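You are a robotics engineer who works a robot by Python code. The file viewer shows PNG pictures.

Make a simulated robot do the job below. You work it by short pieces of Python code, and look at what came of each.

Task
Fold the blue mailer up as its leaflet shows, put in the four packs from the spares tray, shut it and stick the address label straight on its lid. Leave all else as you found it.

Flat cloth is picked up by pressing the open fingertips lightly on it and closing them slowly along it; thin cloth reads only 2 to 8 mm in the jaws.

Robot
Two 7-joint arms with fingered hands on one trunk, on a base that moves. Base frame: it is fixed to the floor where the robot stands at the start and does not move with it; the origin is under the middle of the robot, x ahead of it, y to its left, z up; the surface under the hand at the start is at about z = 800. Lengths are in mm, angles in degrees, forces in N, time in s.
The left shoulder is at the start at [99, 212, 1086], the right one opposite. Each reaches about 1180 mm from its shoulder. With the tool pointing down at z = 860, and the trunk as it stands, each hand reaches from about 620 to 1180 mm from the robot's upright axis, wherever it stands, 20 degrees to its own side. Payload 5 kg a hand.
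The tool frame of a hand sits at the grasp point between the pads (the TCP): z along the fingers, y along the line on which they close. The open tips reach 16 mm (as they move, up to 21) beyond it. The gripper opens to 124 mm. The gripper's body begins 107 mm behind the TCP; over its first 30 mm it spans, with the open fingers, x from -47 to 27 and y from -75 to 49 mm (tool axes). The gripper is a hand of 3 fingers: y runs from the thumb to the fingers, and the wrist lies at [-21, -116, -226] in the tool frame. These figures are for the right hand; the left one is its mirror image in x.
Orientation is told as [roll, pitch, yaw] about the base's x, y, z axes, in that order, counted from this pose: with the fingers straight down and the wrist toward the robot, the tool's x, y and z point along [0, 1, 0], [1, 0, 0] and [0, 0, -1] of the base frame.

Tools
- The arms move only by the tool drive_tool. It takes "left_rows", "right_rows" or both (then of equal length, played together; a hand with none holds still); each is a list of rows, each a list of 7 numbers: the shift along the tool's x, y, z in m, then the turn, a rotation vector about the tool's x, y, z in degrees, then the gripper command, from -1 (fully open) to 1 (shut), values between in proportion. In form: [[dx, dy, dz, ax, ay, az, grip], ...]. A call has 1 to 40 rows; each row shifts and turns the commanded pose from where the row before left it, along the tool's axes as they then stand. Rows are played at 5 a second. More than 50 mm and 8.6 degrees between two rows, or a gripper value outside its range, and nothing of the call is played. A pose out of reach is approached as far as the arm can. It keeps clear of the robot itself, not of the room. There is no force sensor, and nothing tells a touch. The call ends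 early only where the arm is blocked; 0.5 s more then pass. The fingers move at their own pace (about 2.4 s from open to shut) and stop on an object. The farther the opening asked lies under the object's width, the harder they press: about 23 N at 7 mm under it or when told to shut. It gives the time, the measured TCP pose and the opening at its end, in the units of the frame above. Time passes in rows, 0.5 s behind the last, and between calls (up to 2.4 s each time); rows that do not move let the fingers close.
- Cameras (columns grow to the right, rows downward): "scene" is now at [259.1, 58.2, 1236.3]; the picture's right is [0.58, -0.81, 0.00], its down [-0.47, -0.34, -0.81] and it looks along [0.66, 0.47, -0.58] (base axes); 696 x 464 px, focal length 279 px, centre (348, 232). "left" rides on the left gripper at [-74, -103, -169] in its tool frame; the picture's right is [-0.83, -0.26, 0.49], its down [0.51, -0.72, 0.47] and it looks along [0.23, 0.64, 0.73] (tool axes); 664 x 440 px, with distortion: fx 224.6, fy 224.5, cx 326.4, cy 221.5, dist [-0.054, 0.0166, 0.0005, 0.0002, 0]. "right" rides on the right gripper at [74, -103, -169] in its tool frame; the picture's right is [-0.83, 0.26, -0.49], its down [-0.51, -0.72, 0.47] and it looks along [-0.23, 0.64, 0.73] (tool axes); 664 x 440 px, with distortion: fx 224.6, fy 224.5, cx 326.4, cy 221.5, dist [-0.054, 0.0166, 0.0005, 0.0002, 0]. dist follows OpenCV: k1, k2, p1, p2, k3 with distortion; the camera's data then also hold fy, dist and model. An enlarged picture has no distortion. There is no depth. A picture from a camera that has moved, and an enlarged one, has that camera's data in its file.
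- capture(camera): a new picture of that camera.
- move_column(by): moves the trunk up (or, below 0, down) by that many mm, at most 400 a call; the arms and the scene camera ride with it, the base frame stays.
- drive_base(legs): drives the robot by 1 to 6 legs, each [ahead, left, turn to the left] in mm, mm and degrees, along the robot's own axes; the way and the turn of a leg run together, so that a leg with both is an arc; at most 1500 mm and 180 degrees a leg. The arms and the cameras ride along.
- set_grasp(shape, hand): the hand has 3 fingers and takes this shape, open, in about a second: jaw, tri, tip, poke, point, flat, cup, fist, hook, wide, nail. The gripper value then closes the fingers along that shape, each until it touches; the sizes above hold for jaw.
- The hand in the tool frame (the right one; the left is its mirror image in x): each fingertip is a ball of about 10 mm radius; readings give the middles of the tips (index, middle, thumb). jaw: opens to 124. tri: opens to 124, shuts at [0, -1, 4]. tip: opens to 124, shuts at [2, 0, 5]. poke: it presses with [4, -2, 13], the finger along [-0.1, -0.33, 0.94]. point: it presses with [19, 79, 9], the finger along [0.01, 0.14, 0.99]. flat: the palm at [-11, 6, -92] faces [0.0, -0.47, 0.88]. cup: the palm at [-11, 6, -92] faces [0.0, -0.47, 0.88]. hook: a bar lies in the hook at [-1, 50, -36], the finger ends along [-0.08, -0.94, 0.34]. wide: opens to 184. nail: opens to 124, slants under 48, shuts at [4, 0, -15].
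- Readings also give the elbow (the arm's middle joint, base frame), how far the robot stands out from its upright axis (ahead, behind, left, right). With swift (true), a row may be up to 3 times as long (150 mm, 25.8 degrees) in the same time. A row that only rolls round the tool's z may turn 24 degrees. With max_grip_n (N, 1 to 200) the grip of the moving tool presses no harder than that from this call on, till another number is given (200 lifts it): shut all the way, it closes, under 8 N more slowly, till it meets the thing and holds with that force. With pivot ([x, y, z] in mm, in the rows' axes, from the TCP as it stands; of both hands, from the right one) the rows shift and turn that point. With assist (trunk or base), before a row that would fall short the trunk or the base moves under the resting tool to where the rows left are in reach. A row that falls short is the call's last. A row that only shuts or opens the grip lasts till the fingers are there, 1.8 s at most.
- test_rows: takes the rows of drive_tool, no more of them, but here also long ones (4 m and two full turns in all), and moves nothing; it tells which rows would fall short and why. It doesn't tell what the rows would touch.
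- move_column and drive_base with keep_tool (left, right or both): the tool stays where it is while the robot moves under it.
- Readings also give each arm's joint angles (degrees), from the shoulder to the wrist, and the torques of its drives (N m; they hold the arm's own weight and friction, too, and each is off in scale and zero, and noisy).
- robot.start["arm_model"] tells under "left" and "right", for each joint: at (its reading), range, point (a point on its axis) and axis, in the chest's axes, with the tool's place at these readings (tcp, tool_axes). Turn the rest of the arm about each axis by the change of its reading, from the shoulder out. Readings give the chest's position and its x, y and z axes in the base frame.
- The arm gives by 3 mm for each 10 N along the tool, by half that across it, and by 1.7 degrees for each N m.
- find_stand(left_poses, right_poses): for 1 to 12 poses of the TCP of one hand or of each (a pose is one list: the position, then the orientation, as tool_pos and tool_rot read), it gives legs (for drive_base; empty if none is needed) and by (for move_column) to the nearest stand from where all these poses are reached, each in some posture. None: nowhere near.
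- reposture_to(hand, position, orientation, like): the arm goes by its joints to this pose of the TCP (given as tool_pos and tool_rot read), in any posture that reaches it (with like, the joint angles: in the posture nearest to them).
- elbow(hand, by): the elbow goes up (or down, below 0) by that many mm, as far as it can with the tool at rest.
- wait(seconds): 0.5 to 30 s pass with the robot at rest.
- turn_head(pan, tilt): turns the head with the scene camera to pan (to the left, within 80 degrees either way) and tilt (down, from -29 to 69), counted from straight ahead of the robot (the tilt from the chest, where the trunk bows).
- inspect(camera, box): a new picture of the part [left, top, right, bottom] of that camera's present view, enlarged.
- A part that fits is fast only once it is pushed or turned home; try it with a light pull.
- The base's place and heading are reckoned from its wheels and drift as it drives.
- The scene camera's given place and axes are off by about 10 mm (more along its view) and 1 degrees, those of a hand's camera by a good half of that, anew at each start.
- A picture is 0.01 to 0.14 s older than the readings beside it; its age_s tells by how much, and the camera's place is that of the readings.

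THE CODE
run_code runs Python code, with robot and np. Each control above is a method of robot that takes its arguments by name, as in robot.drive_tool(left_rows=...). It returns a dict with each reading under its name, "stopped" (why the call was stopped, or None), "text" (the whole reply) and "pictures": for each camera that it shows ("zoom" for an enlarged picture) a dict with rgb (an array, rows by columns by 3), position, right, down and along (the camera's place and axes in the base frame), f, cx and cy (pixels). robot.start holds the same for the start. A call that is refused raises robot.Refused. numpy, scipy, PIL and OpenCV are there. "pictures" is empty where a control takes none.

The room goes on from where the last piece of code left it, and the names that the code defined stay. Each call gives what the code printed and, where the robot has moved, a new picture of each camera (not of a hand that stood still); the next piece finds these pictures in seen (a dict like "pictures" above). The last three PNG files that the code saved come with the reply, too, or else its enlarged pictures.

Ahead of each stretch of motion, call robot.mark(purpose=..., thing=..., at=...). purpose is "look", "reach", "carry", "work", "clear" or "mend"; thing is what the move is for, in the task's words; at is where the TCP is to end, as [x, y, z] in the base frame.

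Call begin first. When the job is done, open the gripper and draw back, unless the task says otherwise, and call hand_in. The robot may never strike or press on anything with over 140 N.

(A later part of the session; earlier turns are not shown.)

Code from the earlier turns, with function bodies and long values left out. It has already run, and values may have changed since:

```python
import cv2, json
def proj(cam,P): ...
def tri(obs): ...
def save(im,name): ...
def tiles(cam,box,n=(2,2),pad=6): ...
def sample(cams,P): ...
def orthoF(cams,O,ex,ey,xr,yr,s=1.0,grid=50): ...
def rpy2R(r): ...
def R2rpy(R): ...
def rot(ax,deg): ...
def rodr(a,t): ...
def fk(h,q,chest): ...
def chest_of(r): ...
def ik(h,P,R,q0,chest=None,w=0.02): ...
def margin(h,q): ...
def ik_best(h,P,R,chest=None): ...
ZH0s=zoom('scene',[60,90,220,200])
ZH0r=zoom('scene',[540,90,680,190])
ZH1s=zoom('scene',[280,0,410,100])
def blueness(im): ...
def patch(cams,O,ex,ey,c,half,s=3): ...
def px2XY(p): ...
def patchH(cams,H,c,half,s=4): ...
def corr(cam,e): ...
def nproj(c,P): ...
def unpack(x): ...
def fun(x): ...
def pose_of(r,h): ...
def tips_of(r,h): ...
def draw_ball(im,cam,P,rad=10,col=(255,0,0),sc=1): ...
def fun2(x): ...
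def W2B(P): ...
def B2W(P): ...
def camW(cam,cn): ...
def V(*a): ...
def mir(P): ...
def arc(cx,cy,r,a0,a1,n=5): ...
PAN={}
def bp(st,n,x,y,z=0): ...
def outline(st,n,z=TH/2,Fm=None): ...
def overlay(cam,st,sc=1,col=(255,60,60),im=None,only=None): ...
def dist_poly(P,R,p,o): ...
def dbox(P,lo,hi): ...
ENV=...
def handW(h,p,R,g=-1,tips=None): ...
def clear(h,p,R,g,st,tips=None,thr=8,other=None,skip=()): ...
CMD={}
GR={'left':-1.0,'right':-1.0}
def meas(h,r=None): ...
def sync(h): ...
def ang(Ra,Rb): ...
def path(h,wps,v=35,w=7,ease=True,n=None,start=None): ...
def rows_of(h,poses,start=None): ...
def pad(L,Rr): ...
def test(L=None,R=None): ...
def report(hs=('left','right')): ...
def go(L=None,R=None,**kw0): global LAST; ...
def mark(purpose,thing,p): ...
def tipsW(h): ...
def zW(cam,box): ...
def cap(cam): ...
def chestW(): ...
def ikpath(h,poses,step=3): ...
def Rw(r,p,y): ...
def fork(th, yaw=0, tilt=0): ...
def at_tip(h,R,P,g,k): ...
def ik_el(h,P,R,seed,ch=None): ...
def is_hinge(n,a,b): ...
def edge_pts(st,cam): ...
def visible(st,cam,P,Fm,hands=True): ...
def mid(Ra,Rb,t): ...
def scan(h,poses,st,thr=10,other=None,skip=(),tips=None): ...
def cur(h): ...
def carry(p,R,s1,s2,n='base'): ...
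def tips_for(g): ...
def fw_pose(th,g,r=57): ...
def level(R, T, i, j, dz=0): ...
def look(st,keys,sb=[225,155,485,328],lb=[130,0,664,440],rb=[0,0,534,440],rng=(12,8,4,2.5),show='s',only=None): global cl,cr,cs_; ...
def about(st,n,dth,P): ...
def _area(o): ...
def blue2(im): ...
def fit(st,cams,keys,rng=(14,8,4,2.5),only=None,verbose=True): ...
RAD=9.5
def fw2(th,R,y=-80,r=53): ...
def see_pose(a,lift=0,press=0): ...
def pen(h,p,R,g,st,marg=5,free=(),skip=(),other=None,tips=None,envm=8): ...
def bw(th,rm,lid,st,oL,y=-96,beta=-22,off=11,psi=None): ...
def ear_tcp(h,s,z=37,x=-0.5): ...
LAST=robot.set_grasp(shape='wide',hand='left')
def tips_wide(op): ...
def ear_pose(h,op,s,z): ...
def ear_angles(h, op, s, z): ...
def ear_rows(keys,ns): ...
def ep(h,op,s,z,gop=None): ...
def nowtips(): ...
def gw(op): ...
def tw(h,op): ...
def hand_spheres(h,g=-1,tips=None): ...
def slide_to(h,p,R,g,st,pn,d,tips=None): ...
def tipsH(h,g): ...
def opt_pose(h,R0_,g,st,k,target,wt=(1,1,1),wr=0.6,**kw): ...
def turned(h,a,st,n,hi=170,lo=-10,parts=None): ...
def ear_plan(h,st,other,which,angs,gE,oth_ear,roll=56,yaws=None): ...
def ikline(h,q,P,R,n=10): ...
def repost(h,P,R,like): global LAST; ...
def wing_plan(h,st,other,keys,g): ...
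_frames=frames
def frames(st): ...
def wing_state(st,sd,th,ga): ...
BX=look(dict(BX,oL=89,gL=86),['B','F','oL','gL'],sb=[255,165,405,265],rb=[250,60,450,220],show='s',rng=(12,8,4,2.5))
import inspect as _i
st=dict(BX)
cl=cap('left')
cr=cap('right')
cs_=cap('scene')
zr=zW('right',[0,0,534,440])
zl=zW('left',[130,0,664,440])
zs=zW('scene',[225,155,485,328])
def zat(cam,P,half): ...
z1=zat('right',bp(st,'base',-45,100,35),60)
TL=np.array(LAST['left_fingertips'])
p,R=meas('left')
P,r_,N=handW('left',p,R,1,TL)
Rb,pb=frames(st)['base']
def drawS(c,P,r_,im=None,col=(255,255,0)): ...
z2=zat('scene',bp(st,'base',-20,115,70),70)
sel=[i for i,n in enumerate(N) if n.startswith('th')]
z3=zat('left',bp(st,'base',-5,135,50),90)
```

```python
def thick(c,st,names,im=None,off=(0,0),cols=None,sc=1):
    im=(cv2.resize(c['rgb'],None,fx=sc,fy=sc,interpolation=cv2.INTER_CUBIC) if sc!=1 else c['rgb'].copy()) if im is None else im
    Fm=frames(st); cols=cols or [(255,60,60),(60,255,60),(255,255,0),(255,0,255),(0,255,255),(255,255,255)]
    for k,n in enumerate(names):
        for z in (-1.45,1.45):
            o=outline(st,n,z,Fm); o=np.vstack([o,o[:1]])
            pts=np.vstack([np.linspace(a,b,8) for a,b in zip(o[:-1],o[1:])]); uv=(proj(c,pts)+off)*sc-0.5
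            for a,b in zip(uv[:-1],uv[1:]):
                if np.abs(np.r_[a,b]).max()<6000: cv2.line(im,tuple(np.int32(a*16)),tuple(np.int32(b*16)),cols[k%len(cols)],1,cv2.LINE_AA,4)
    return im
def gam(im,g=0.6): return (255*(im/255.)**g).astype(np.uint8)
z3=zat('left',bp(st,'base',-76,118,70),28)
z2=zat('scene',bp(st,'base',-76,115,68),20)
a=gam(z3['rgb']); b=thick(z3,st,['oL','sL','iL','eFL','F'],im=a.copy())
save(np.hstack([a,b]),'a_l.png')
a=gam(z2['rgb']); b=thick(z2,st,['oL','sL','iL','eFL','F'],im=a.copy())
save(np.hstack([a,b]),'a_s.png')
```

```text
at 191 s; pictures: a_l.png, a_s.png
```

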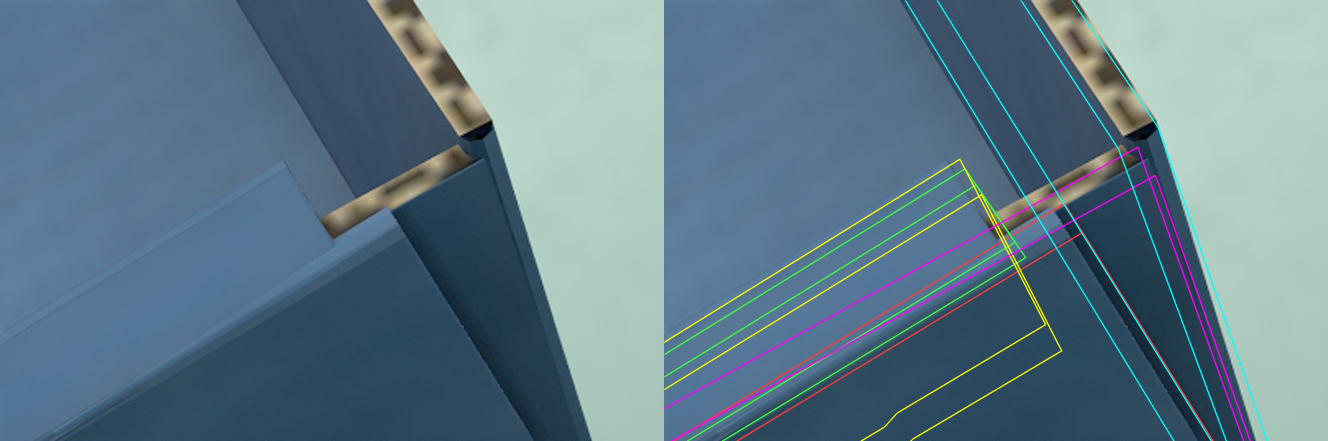

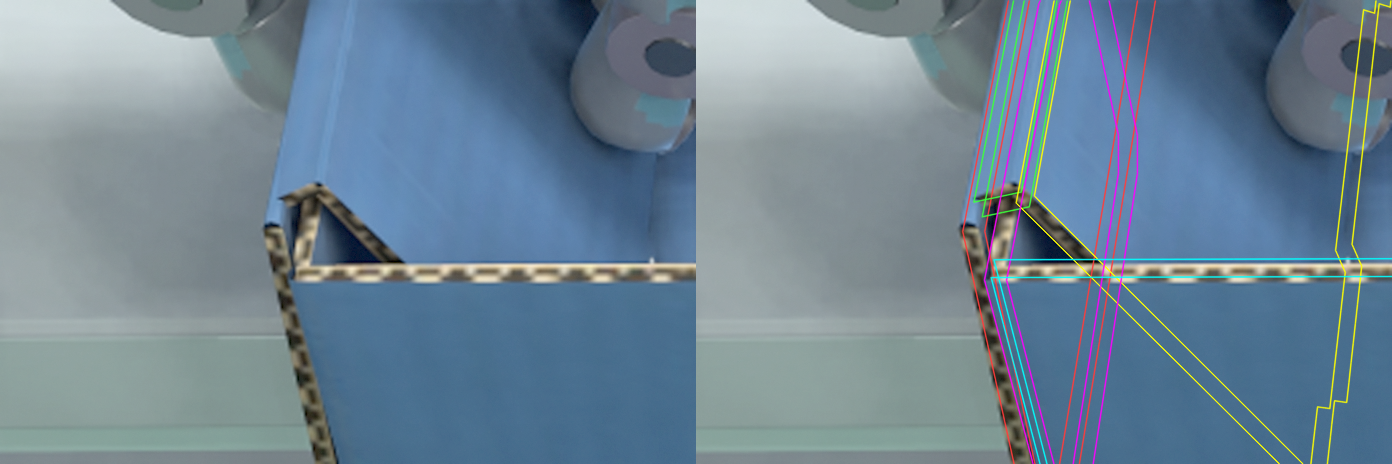

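```python
for op in (184,175,160,150,124): print(op,tips_wide(op).round(1).tolist())
print(ENV, RAD)
st=dict(BX,dL=-18)
def Rside(lam,h='right',yaw=0):
    sg=1 if h=='right' else -1
    z=V(0,sg*np.sin(np.radians(lam)),-np.cos(np.radians(lam))); y=V(1,0,0); return rot('z',yaw)@np.c_[np.cross(y,z),y,z]
for lam in (55,65,75):
  for zc in (40,48):
    R=Rside(lam); T=tipsH('right',gw(160)); c=(T[2]+(T[0]+T[1])/2)/2
    p=bp(st,'base',0,-100,zc)-R@c
    print(lam,zc,p.round(),'open',clear('right',p,R,gw(184),st,thr=12),((p+T@R.T)-frames(st)['base'][1]).round().tolist())
```

```text
184 [[9.0, 102.0, -20.0], [-16.0, 102.0, -19.0], [0.0, -102.0, -21.0]]
175 [[9.0, 97.5, -15.8], [-16.0, 97.5, -14.8], [0.0, -97.5, -16.8]]
160 [[9.0, 90.0, -8.8], [-16.0, 90.0, -7.8], [0.0, -90.0, -9.8]]
150 [[9.0, 85.0, -4.7], [-16.0, 85.0, -3.7], [0.0, -85.0, -5.7]]
124 [[9.0, 72.0, 3.5], [-16.0, 72.0, 4.5], [0.0, -72.0, 2.5]]
{'table': ([-153, -311, np.float64(770.2692354466034)], [535, 1090, np.float64(802.2692354466034)]), 'disp': ([-100, 299, np.float64(802.2692354466034)], [13, 417, 879]), 'label': ([-127, 319, 877], [-12, 396, 881]), 'leaf': ([120, 240, np.float64(802.2692354466034)], [310, 670, 1110]), 'tab2': ([-100, -1500, 600], [520, -385, 790])} 9.5
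55 40 [-122. -112.  840.] open ['thb-F:-10.7', 'idx-B:-11.0', 'idx-lid:-2.4', 'idx-eBR:-11.0', 'thb-eFR:-10.7', 'idx-flR:-5.0'] [[90.0, -94.0, 49.0], [90.0, -107.0, 28.0], [-90.0, -100.0, 42.0]]
55 48 [-122. -112.  848.] open ['thb-F:-11.1', 'idx-B:-8.2', 'idx-lid:-5.9', 'idx-eBR:-6.1', 'thb-eFR:-11.1', 'idx-flR:-12.1'] [[90.0, -94.0, 57.0], [90.0, -107.0, 36.0], [-90.0, -100.0, 50.0]]
65 40 [-122. -112.  841.] open ['thb-F:-7.8', 'idx-B:-6.7', 'idx-lid:2.2', 'idx-eBR:-6.7', 'thb-eFR:-7.8', 'idx-flR:0.4'] [[90.0, -95.0, 50.0], [90.0, -105.0, 27.0], [-90.0, -100.0, 42.0]]
65 48 [-122. -112.  849.] open ['thb-F:-8.1', 'idx-B:-7.1', 'idx-lid:-2.3', 'idx-eBR:-7.1', 'thb-eFR:-8.1', 'idx-flR:-7.0'] [[90.0, -95.0, 58.0], [90.0, -105.0, 35.0], [-90.0, -100.0, 50.0]]
75 40 [-122. -112.  843.] open ['thb-F:-5.9', 'idx-B:-5.0', 'idx-lid:7.2', 'idx-eBR:-5.0', 'thb-eFR:-5.9', 'idx-flR:6.3'] [[90.0, -97.0, 50.0], [90.0, -102.0, 26.0], [-90.0, -100.0, 42.0]]
75 48 [-122. -112.  851.] open ['thb-F:-6.7', 'idx-B:-5.6', 'idx-lid:1.6', 'idx-eBR:-5.6', 'thb-eFR:-6.7', 'idx-flR:-1.0'] [[90.0, -97.0, 58.0], [90.0, -102.0, 34.0], [-90.0, -100.0, 50.0]]
at 191 s; pictures: none, as the robot has not moved
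```

```python
import os,glob
print(os.getcwd(), sorted(glob.glob('*.png'),key=os.path.getmtime))
names=[k for k,v in globals().items() if isinstance(v,dict) and 'rgb' in v]
print(names)
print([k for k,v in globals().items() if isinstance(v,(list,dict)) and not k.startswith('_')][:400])
```

```text
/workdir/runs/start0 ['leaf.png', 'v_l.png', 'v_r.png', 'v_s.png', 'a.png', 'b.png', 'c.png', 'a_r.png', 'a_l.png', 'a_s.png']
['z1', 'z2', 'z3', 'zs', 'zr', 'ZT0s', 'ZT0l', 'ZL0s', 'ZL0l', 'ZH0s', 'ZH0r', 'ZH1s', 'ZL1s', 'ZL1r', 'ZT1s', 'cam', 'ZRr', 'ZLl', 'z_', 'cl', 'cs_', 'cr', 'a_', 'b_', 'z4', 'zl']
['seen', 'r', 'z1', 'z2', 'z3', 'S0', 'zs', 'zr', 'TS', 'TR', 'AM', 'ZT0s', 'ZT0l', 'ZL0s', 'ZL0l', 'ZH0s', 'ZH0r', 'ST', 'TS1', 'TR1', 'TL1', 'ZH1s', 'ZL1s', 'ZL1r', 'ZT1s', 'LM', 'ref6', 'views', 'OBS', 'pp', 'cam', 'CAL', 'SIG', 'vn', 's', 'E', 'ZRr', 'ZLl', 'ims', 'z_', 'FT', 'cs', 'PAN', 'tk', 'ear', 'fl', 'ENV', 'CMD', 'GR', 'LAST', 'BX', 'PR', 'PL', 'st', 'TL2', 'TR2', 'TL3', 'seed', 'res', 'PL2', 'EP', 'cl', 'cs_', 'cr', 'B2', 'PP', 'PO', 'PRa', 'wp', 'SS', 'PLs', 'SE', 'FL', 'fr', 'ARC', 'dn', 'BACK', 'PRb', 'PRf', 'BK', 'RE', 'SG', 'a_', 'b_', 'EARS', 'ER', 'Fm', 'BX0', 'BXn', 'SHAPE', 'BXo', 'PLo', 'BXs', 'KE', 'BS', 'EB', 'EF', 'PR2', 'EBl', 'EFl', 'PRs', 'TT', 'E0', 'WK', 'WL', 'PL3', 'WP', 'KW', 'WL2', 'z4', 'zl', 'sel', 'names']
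at 191 s; pictures: none, as the robot has not moved
```

```python
ims_=[cv2.resize(x['rgb'],(696,464)) for x in (ZH0s,ZH1s,zs,ZH0r)]
save(np.vstack([np.hstack(ims_[:2]),np.hstack(ims_[2:])]),'a.png')
save(cs_['rgb'],'b.png')
```

```text
at 191 s; pictures: a.png, b.png
```

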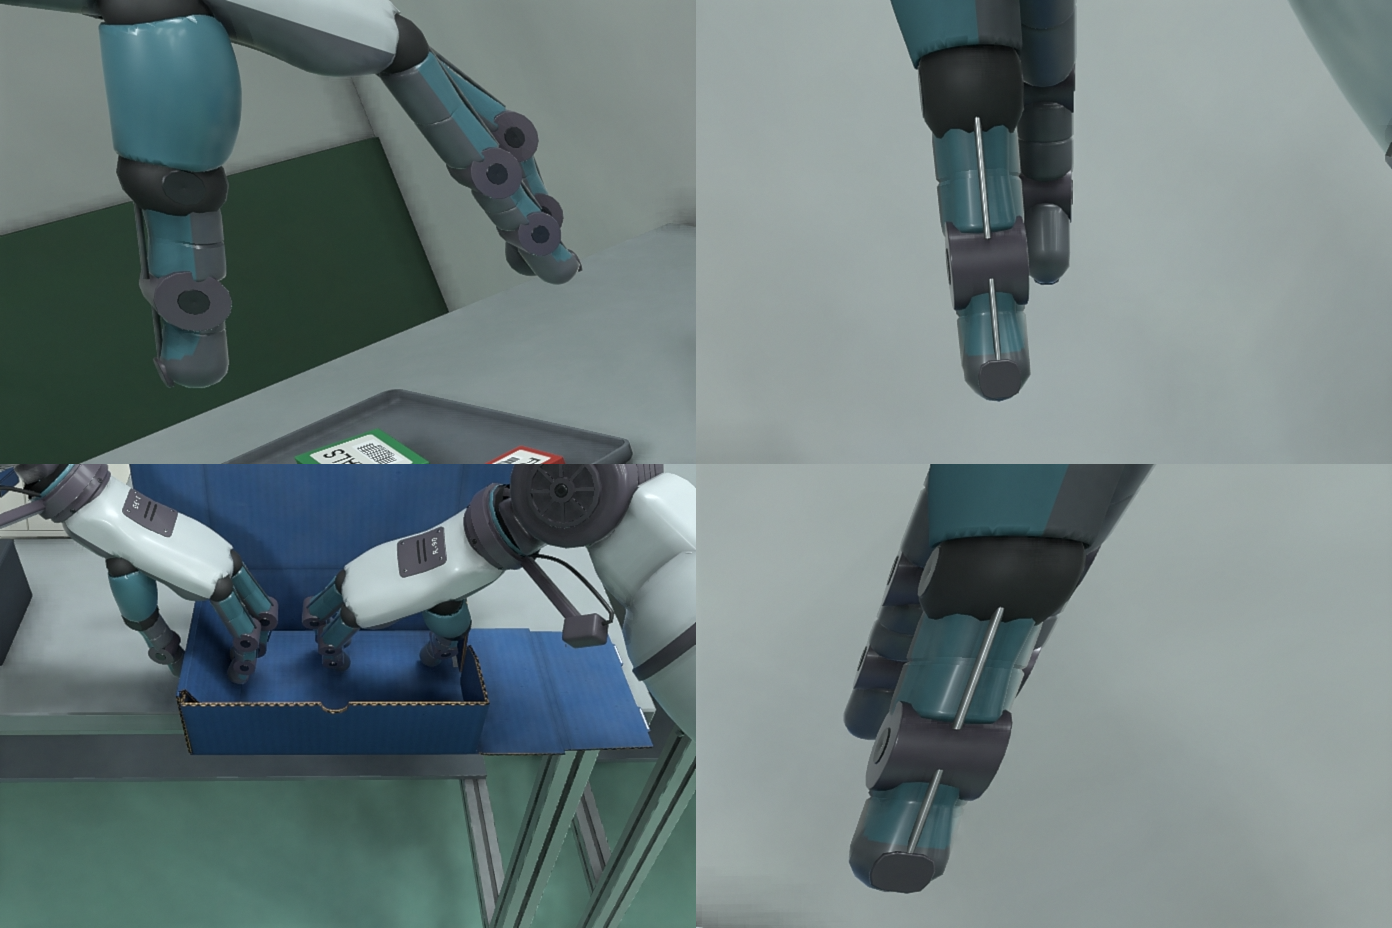

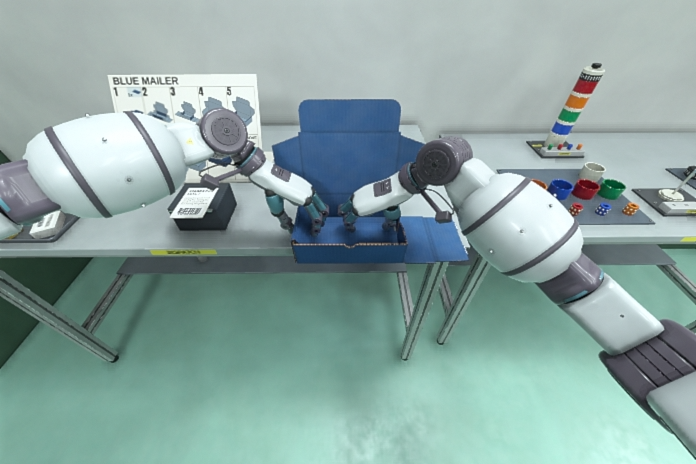

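```python
st=dict(BX,dL=-18)
RV=Rside(76); T=tipsH('right',-1); cV=(T[2]+T[0])/2
def Vp(Y,z,X=0): return bp(st,'base',X,Y,z)-RV@cV
p0,R0r=CMD['right']
Rm=mid(R0r,RV,0.25); Rm2=mid(R0r,RV,0.7)
wp=[(p0+V(-12,-2,55),R0r,gw(64)),(p0+V(-28,-35,112),Rm,gw(80)),(V(-135,-205,912),Rm2,gw(140)),(Vp(-185,62),RV,-1),(Vp(-148,52),RV,-1)]
PR=path('right',wp,v=30,w=7.5)
print(len(PR))
pL,RL=CMD['left']
pL1=V(pL[0]-0.5,BX['y']+119.0,839.3)
PL=path('left',[(pL1,RL,1.0)],n=3,ease=False)
oLh=handW('left',pL1,RL,1,TL)
for i,a in enumerate(PR):
    c=clear('right',*a,st,thr=14,other=oLh)
    if c: print(i,c)
ikpath('right',PR)
test(PL,PR)
for Y,z in ((-125,52),(-118,45),(-112,36)): print(Y,z,clear('right',Vp(Y,z),RV,-1,st,thr=10))
```

```text
22
0 ['thbtip-table:9.1', 'thbtip-base:6.2']
1 ['thbtip-eBR:13.7']
2 ['thbtip-eBR:11.6']
13 ['mid-flR:12.6']
14 ['mid-flR:6.7']
15 ['mid-flR:6.9']
16 ['idxtip-flR:4.8']
17 ['idxtip-flR:4.2']
0 [ 74.  32. -40. 101.  69. -72. -51.] e 0.0 m 43 elb [-472. -464.  891.]
3 [ 76.  33. -36. 105.  74. -77. -42.] e 0.0 m 38 elb [-464. -476.  910.]
6 [ 73.  34. -28. 104.  82. -75. -29.] e 0.0 m 40 elb [-484. -489.  899.]
9 [ 66.  37. -21. 102.  89. -71. -19.] e 0.0 m 42 elb [-527. -510.  878.]
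12 [ 58.  39. -13. 101.  95. -67.  -8.] e 0.0 m 43 elb [-576. -526.  857.]
15 [ 51.  38.  -9. 101.  97. -59.   7.] e 0.0 m 43 elb [-615. -522.  832.]
18 [ 44.  35.  -7. 102.  94. -50.  22.] e 0.0 m 42 elb [-652. -502.  803.]
21 [ 43.  31. -10. 102.  88. -45.  29.] e 0.0 m 42 elb [-658. -474.  782.]
every row is in reach
left fingertips at the last pose, as now bent (base frame): [[570.0, 186.0, 835.0], [594.0, 193.0, 835.0], [567.0, 238.0, 836.0]]
right fingertips at the last pose, as now bent (base frame): [[670.0, 4.0, 855.0], [671.0, -2.0, 831.0], [588.0, -18.0, 846.0]]
-125 52 ['thb-F:4.9', 'idx-B:4.6', 'idx-eBR:4.6', 'thb-eFR:4.9', 'idx-flR:9.7']
-118 45 ['thb-F:0.4', 'idx-B:0.8', 'idx-eBR:0.8', 'thb-eFR:0.4']
-112 36 ['midtip-table:7.2', 'thb-F:-3.3', 'idx-B:-2.4', 'idx-eBR:-2.4', 'thb-eFR:-3.3']
at 191 s; pictures: scene
```

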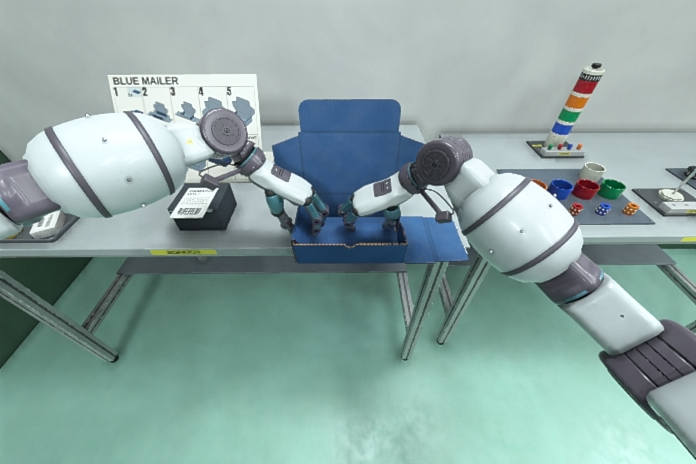

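```python
wp=[(p0+V(-12,0,55),R0r,gw(64)),(p0+V(-30,-35,112),Rm,gw(76)),(V(-150,-212,906),Rm2,gw(125)),(Vp(-192,58,-6),RV,-1),(Vp(-146,52),RV,-1)]
PR=[(p0,R0r,GR['right'])]*2+path('right',wp,v=30,w=7.5)
for i,a in enumerate(PR):
    c=clear('right',*a,st,thr=12,other=oLh)
    if c: print(i,c)
mark('reach','front and back walls of the blue mailer',PR[-1][0])
go(PL,PR)
st=look(st,['x','y','yaw','F','B','lid'],rb=[0,0,664,440],show='rs'); print(st)
```

```text
0 ['thbtip-table:-3.6', 'thbtip-base:-6.5']
1 ['thbtip-table:-3.6', 'thbtip-base:-6.5']
2 ['thbtip-table:9.3', 'thbtip-base:6.4']
t 197.1
left W [-126.1   97.2  839.8] err [ 1.1 -1.   0.5] aerr 0.3 open 27.4 tips [[-8.3, 35.9, 4.4], [16.1, 34.8, 4.0], [-0.7, -4.9, 1.6]] 
   q [105.8, 46.1, -81.8, 93.8, -73.1, 61.8, 128.7] tq [52.09, 4.76, 20.86, 3.92, 1.08, -0.29, 0.45] elb [-432.  513. 1091.]
right W [-121.7 -148.7  846.5] err [ 0.6 -0.7  0.1] aerr 0.2 open 183.6 tips [[8.8, 100.9, -19.6], [-15.4, 101.9, -17.9], [0.3, -103.1, -19.5]] 
   q [42.7, 31.0, -10.4, 102.7, 88.4, -45.0, 28.9] tq [36.66, 12.87, 11.21, 18.79, 0.65, 1.49, -0.47] elb [-657. -474.  780.]
{'x': -117.4, 'y': -30.1, 'yaw': 2.6, 'F': 83.5, 'B': 82.4, 'lid': 0.8} n 657 med 0.79
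{'x': -117.4, 'y': -30.1, 'yaw': 2.6, 'F': 83.5, 'B': 82.4, 'lid': 0.8, 'eFL': 91, 'eFR': 93.6, 'eBL': 91, 'eBR': 92.4, 'oL': 89.7, 'roll': 0, 'gL': 76.5, 'dL': -18}
at 197 s; pictures: scene, right, left, v_r.png, v_s.png
```

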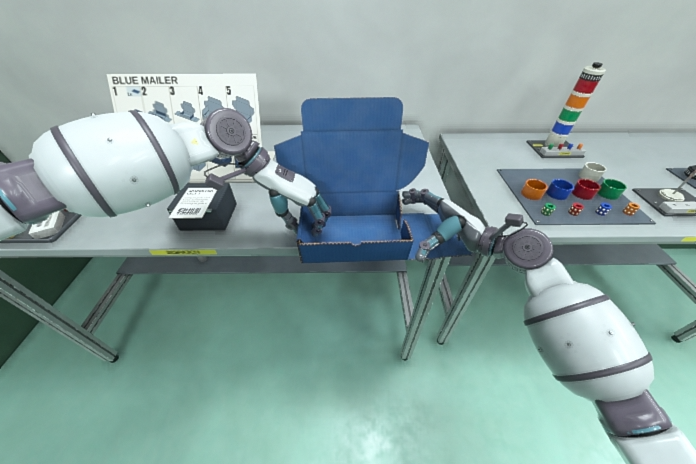

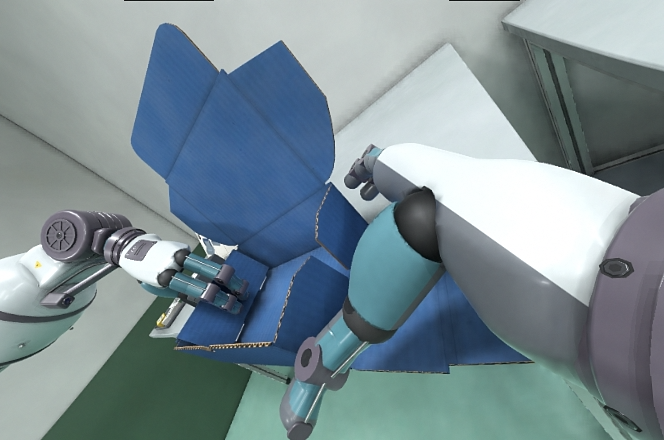

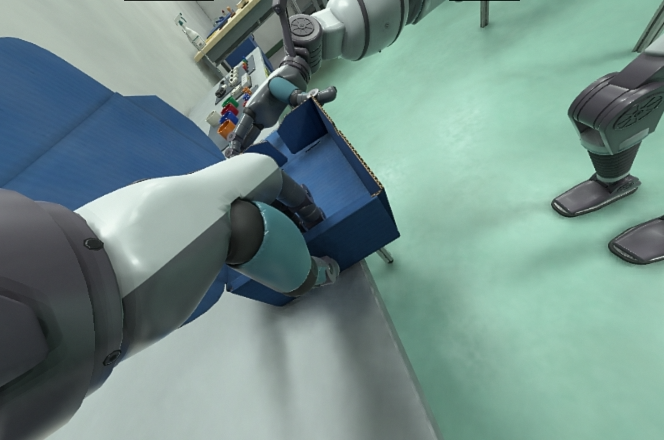

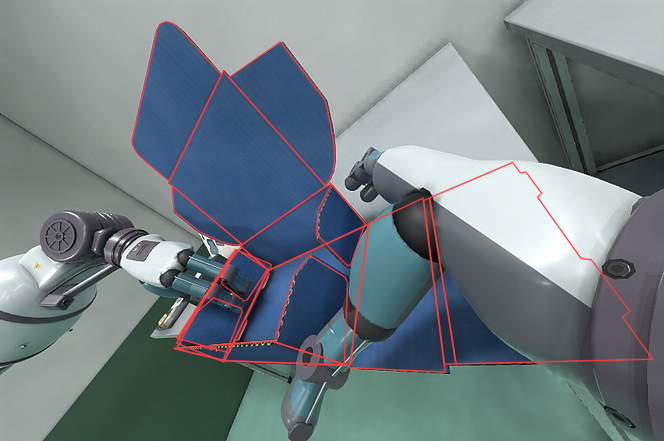

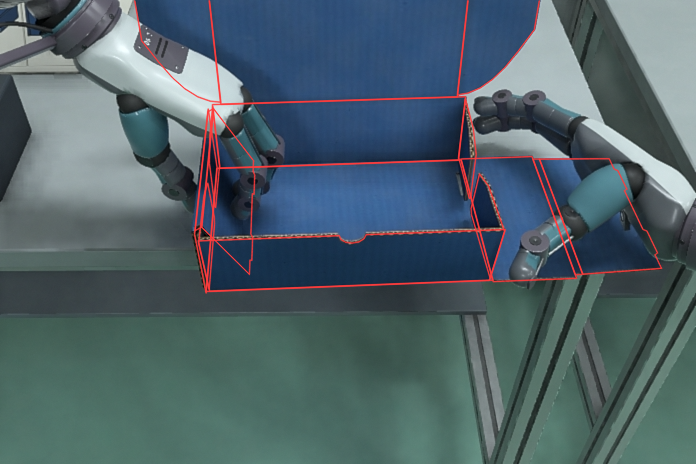

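```python
BX.update(st)
st=fit(st,[cl,cs_,cr],['oL','gL','eFR','eBR'],rng=(6,4,2.5)); print(st)
RV=Rside(76,yaw=st['yaw'])
def Vp(Y,z,X=0): return bp(st,'base',X,Y,z)-RV@cV
up=dict(st,F=90,B=90)
for Y in (-122,-118,-114,-110,-106):
    print(Y,clear('right',Vp(Y,50),RV,-1,st,thr=6,skip=('eFR','eBR')),'| up',clear('right',Vp(Y,40),RV,-1,up,thr=6,skip=('eFR','eBR')))
z2=zat('scene',bp(st,'base',0,-140,45),58)
P,r_,N=handW('right',*meas('right'),-1)
sel=[i for i,n in enumerate(N) if n[:3] in('thb','idx')][::2]
save(np.hstack([z2['rgb'],drawS(z2,P[sel],r_[sel])]),'a_s.png')
z1=zat('right',bp(st,'base',-45,100,35),60); save(z1['rgb'],'a_r.png')
z3=zat('left',bp(st,'base',-76,118,70),40); save(gam(z3['rgb']),'a_l.png')
```

```text
{'oL': 89.6, 'gL': 79.6, 'eFR': 93.4, 'eBR': 95.5} n 650 med 0.72
{'x': -117.4, 'y': -30.1, 'yaw': 2.6, 'F': 83.5, 'B': 82.4, 'lid': 0.8, 'eFL': 91, 'eFR': 93.4, 'eBL': 91, 'eBR': 95.5, 'oL': 89.6, 'roll': 0, 'gL': 79.6, 'dL': -18}
-122 ['thb-F:2.5', 'idx-B:1.2'] | up []
-118 ['thb-F:-0.3', 'idx-B:-1.3'] | up ['thb-F:3.6', 'idx-B:4.9']
-114 ['thb-F:-3.2', 'idx-B:-3.3'] | up ['thb-F:1.0', 'idx-B:2.2']
-110 ['thb-F:-6.0', 'idx-B:-6.3', 'idx-lid:5.6', 'idx-flR:5.5'] | up ['thb-F:-2.1', 'idx-B:0.2']
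-106 ['thb-F:-8.8', 'idx-B:-8.3', 'idx-lid:4.0', 'idx-flR:4.5'] | up ['thb-F:-4.5', 'idx-B:-2.8']
at 197 s; pictures: a_s.png, a_r.png, a_l.png
```

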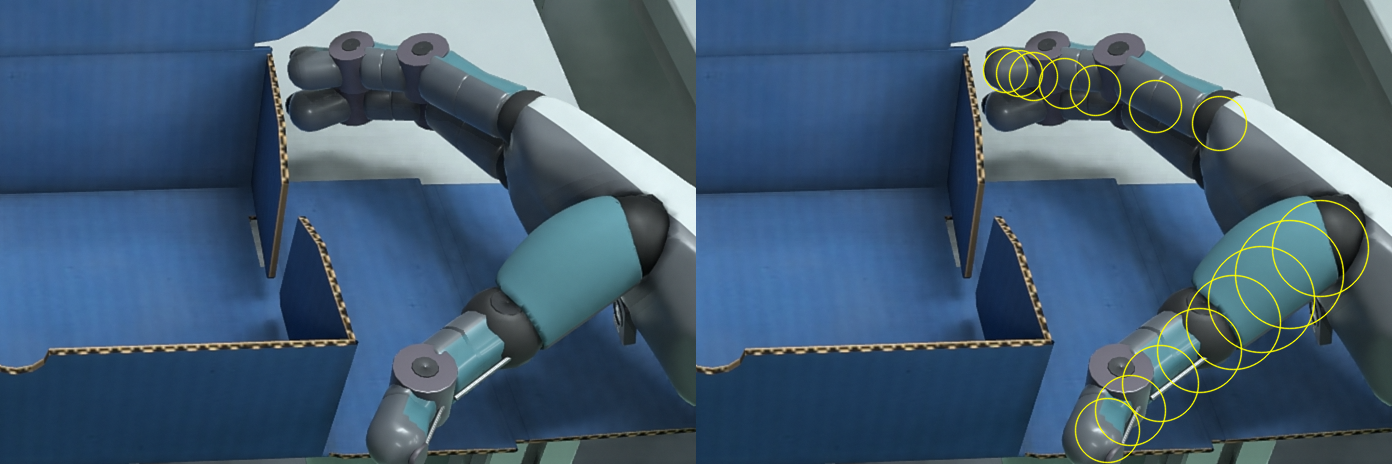

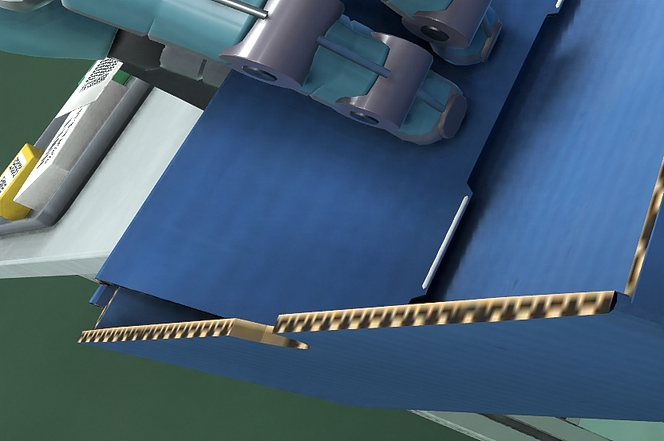

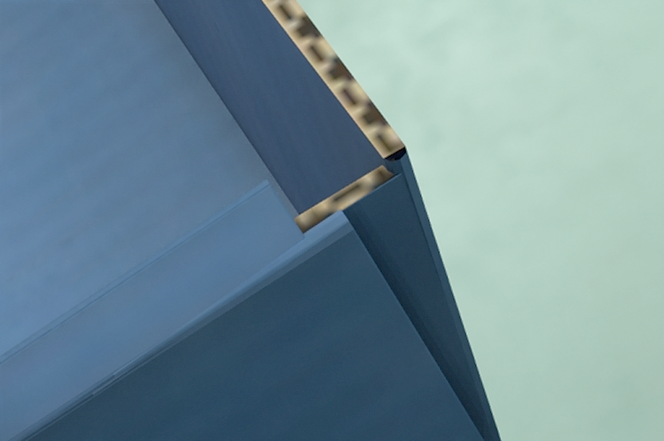

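```python
pV=Vp(-113,46,-4.5)
PR=path('right',[(Vp(-128,48,-3),RV,-1),(pV,RV,-1)],v=10)
PR+=[(pV,RV,gw(172)),(pV,RV,gw(160)),(pV,RV,gw(150))]+[(pV,RV,gw(150))]*4
mark('work','front and back walls of the blue mailer',pV)
go(None,PR); report(['left'])
st=look(st,['x','y','yaw','F','B','lid','oL','gL'],rb=[0,0,664,440],show='s'); print(st)
z1=zat('right',bp(st,'base',-45,100,35),60); save(z1['rgb'],'a_r.png')
z3=zat('left',bp(st,'base',-76,118,70),40); save(gam(z3['rgb']),'a_l.png')
```

```text
t 200.2
right W [-118.9 -126.9  841.8] err [-1.3 -2.5  1.4] aerr 0.7 open 173.7 tips [[9.0, 97.0, -14.7], [-15.1, 94.4, -11.1], [-1.5, -98.9, -16.0]] 
   q [44.8, 29.5, -12.3, 100.6, 89.8, -46.9, 26.4] tq [39.38, 10.16, 9.53, 20.22, 0.76, 1.64, -0.14] elb [-640. -463.  780.]
left W [-126.4  100.   839.1] err [ 0.8  1.8 -0.2] aerr 0.2 open 25.9 tips [[-8.0, 33.5, 3.9], [15.7, 33.4, 3.4], [-0.2, -6.2, 3.0]] 
   q [105.8, 46.3, -81.8, 93.8, -73.1, 61.8, 128.7] tq [50.75, 0.91, 21.53, 6.41, 2.03, -0.62, 0.51] elb [-433.  512. 1088.]
{'x': -116.8, 'y': -25.9, 'yaw': 2.2, 'F': 83.9, 'B': 89.5, 'lid': 0.0, 'oL': 91.0, 'gL': 79.5} n 587 med 0.64
{'x': -116.8, 'y': -25.9, 'yaw': 2.2, 'F': 83.9, 'B': 89.5, 'lid': 0.0, 'eFL': 91, 'eFR': 93.4, 'eBL': 91, 'eBR': 95.5, 'oL': 91.0, 'roll': 0, 'gL': 79.5, 'dL': -18}
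at 200 s; pictures: scene, right, v_s.png, a_r.png, a_l.png
```

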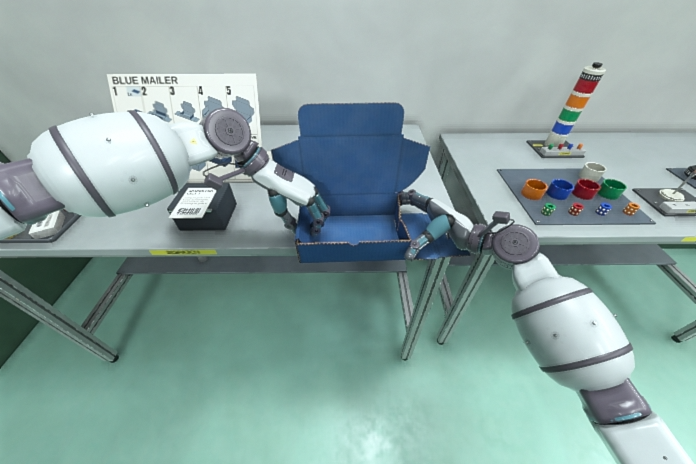

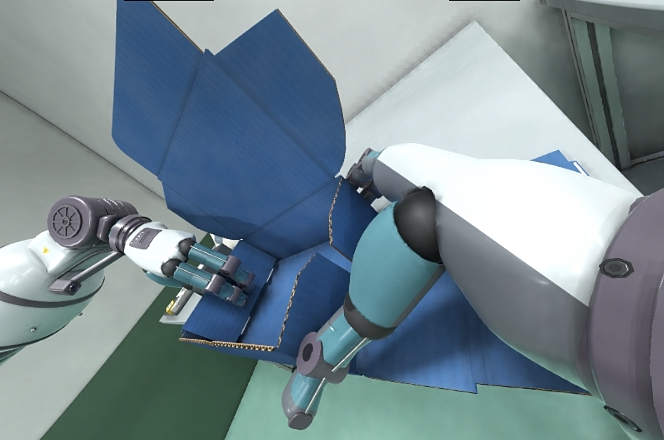

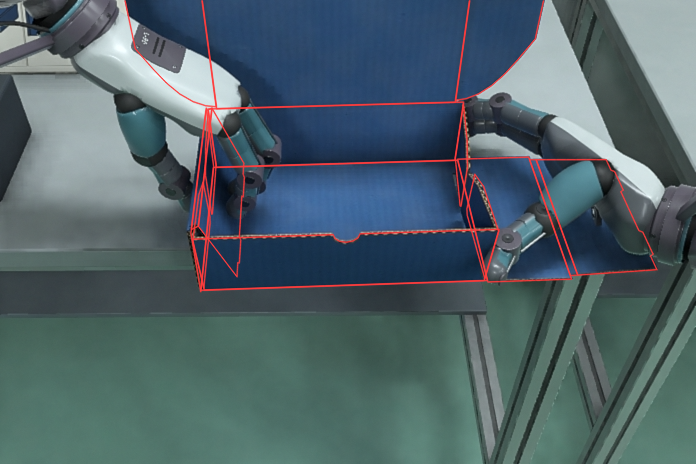

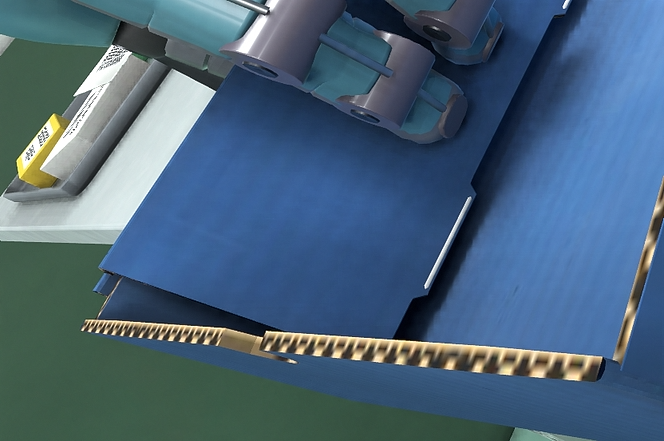

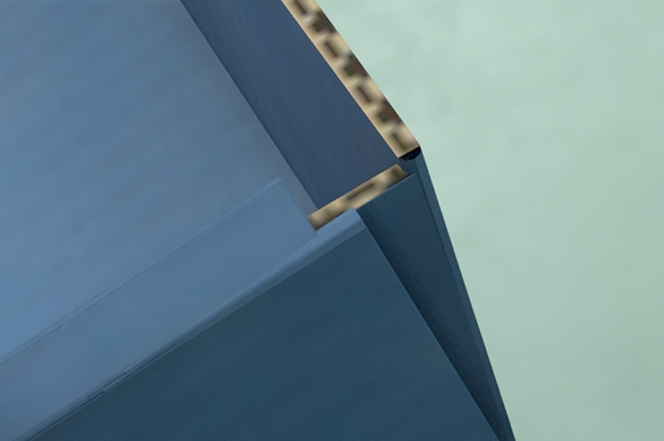

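```python
BX.update(st)
z2=zat('scene',bp(st,'base',-70,-125,45),30)
z1=zat('right',bp(st,'base',-85,-121,42),70)
z3=zat('left',bp(st,'base',-85,-121,42),45)
save(z2['rgb'],'a_s.png'); save(z1['rgb'],'a_r.png'); save(z3['rgb'],'a_l.png')
def inbox(P,st): Rb,pb=frames(st)['base']; return (np.asarray(P)-pb)@Rb
print(inbox(tipsW('right'),st).round(1),inbox(tipsW('left'),st).round(1))
```

```text
[[  91.2 -111.3   50.5]
 [  88.7 -113.6   26.2]
 [-104.6 -118.4   40.2]] [[-14.1  93.1  31.4]
 [  9.6  92.2  32.1]
 [ -4.6 132.4  32.4]]
at 200 s; pictures: a_s.png, a_r.png, a_l.png
```

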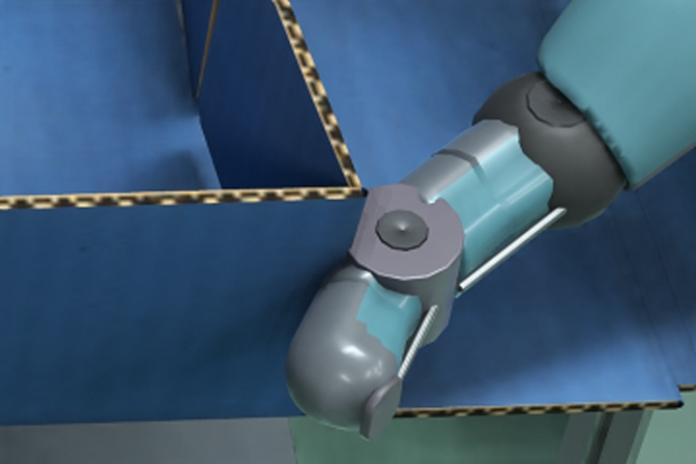

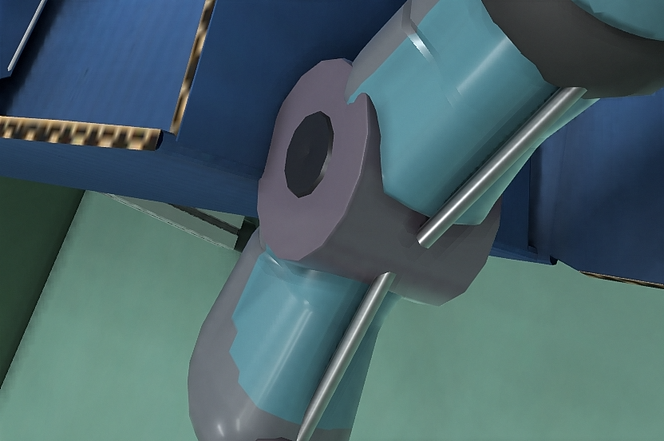

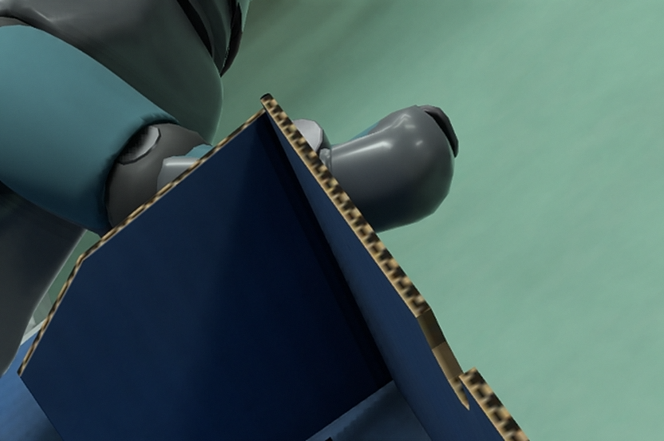

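```python
mark('work','left side wall of the blue mailer',CMD['left'][0])
go([(CMD['left'][0],CMD['left'][1],1.0)]*4,None,max_grip_n=4); report(['right'])
st=look(st,['x','y','yaw','F','B','lid','oL','gL'],rb=[0,0,664,440],show=''); print(st)
z1=zat('right',bp(st,'base',-45,100,35),60); save(z1['rgb'],'a_r.png')
z3=zat('left',bp(st,'base',-76,118,70),40); save(gam(z3['rgb']),'a_l.png')
print(inbox(tipsW('right'),st).round(1),inbox(tipsW('left'),st).round(1))
```

```text
t 201.5
left W [-125.3   97.9  839.7] err [ 1.8 -0.3  0.4] aerr 0.2 open 27.5 tips [[-8.7, 36.4, 5.0], [16.1, 36.2, 3.9], [1.5, -8.5, 4.4]] 
   q [105.8, 46.2, -81.8, 93.8, -73.0, 61.9, 128.7] tq [50.14, 2.34, 19.96, 4.96, 1.4, -0.44, 0.47] elb [-435.  513. 1090.]
right W [-118.5 -124.4  842. ] err [-0.8 -0.   1.6] aerr 0.6 open 172.6 tips [[9.0, 97.0, -14.7], [-15.6, 93.4, -10.0], [-0.8, -96.8, -15.1]] 
   q [44.8, 29.5, -12.3, 100.7, 89.5, -46.6, 26.6] tq [36.28, 11.36, 7.28, 19.39, 1.04, 1.54, -0.31] elb [-645. -462.  779.]
{'x': -116.7, 'y': -24.2, 'yaw': 1.4, 'F': 90.2, 'B': 89.5, 'lid': 0.7, 'oL': 91.5, 'gL': 78.2} n 589 med 0.62
{'x': -116.7, 'y': -24.2, 'yaw': 1.4, 'F': 90.2, 'B': 89.5, 'lid': 0.7, 'eFL': 91, 'eFR': 93.4, 'eBL': 91, 'eBR': 95.5, 'oL': 91.5, 'roll': 0, 'gL': 78.2, 'dL': -18}
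[[  93.1 -109.6   50.7]
 [  89.5 -111.    25.6]
 [-100.6 -117.7   40.9]] [[-15.4  86.1  30.9]
 [  9.3  85.5  32.1]
 [ -3.8 130.7  31.6]]
at 202 s; pictures: scene, a_r.png, a_l.png
```

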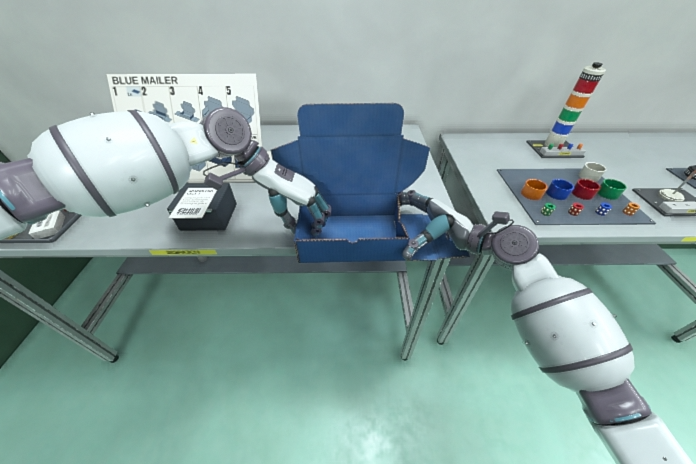

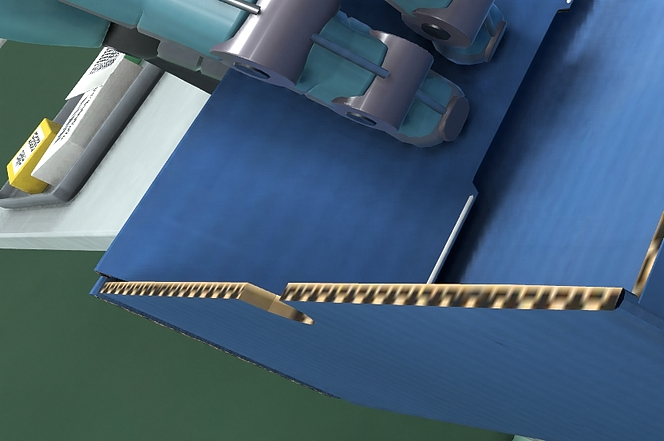

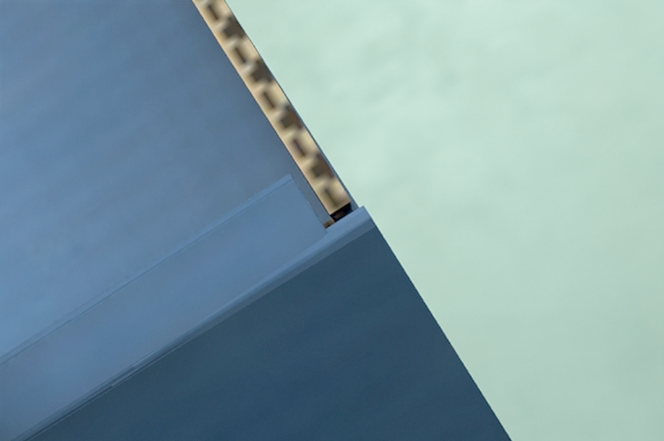

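```python
BX.update(st)
pL,RL=CMD['left']
PL=path('left',[(pL+V(0,4,0),RL,1.0)],n=3,ease=False); PL+=[PL[-1]]*5
mark('work','left side wall of the blue mailer',PL[-1][0])
go(PL,None,max_grip_n=200); report(['right'])
st=look(st,['x','y','yaw','F','B','oL','gL'],rb=[0,0,664,440],show=''); print(st)
z1=zat('right',bp(st,'base',-45,100,35),60); save(z1['rgb'],'a_r.png')
z3=zat('left',bp(st,'base',-76,118,70),40); save(gam(z3['rgb']),'a_l.png')
print(inbox(tipsW('right'),st).round(1),inbox(tipsW('left'),st).round(1))
```

```text
t 203.7
left W [-125.8  105.7  837.9] err [ 1.4  3.5 -1.4] aerr 0.4 open 14.9 tips [[-7.8, 26.8, 4.2], [16.4, 26.9, 3.2], [0.3, 1.7, 0.9]] 
   q [105.7, 46.6, -81.7, 93.7, -73.0, 62.0, 128.4] tq [50.27, -1.19, 21.37, 7.1, 2.42, -0.79, 0.64] elb [-435.  514. 1092.]
right W [-118.7 -127.1  843.4] err [-1.1 -2.7  3. ] aerr 0.7 open 170.5 tips [[9.0, 93.2, -13.3], [-14.8, 91.2, -9.1], [-0.8, -96.4, -12.5]] 
   q [44.9, 29.6, -12.2, 100.5, 90.0, -47.0, 26.3] tq [39.3, 9.8, 7.58, 18.8, 0.97, 1.56, -0.18] elb [-642. -465.  780.]
{'x': -117.3, 'y': -29.0, 'yaw': 0.8, 'F': 91.2, 'B': 89.8, 'oL': 91.1, 'gL': 77.5} n 568 med 0.68
{'x': -117.3, 'y': -29.0, 'yaw': 0.8, 'F': 91.2, 'B': 89.8, 'lid': 0.7, 'eFL': 91, 'eFR': 93.4, 'eBL': 91, 'eBR': 95.5, 'oL': 91.1, 'roll': 0, 'gL': 77.5, 'dL': -18}
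[[  90.8 -105.    51.7]
 [  88.9 -106.7   27.6]
 [ -98.6 -114.4   41.7]] [[-14.8 108.1  29.8]
 [  9.3 107.6  31. ]
 [ -6.3 133.1  33.3]]
at 204 s; pictures: scene, left, a_r.png, a_l.png
```

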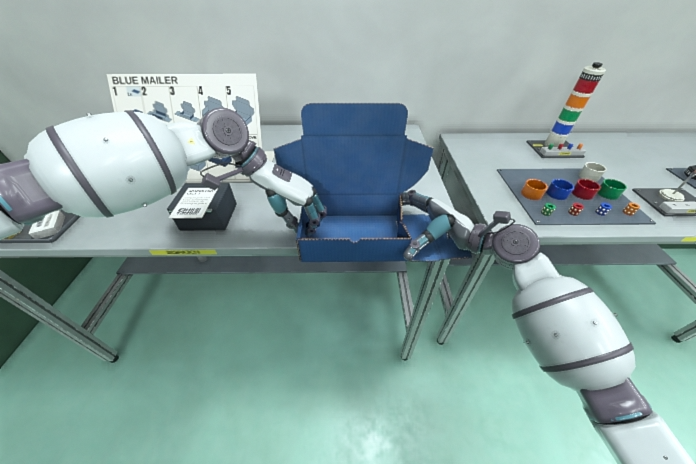

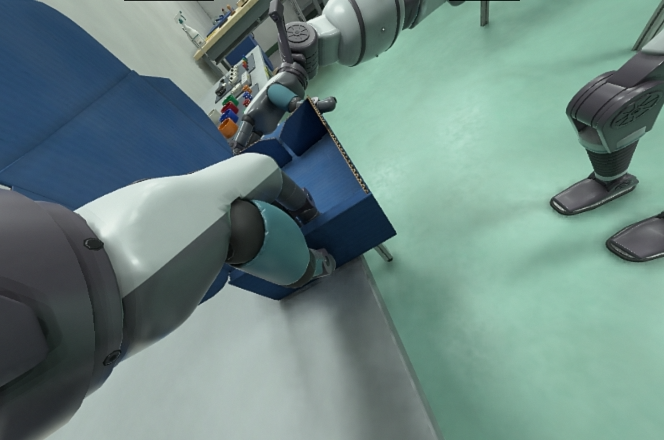

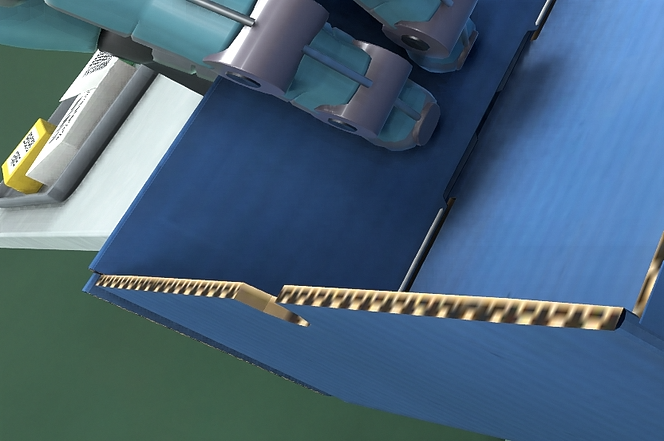

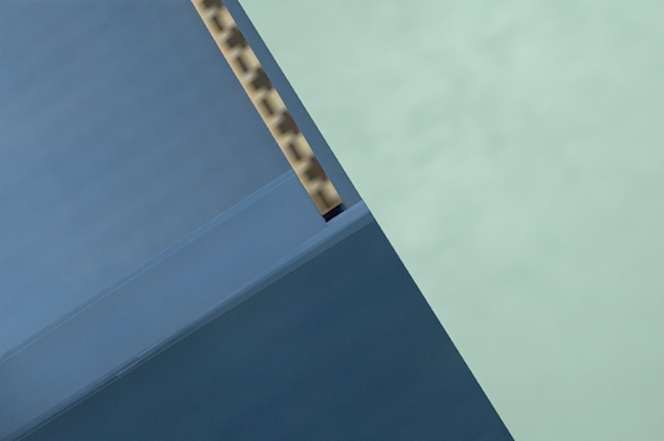

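```python
st.update(gL=90,dL=0,oL=90); st=fit(st,[cl,cs_,cr],['x','y','yaw'],rng=(4,2.5)); BX.update(st)
z1=zat('right',bp(st,'base',-30,115,3),22); z4=zat('right',bp(st,'base',-76,119,72),22)
z2=zat('scene',bp(st,'base',-76,115,68),20); z3=zat('scene',bp(st,'base',42,115,3),25)
save(np.hstack([gam(z1['rgb']),gam(z4['rgb'])]),'a_r.png'); save(np.hstack([gam(z2['rgb']),gam(z3['rgb'])]),'a_s.png')
```

```text
{'x': -117.3, 'y': -29.2, 'yaw': 0.8} n 597 med 0.74
at 204 s; pictures: a_r.png, a_s.png
```

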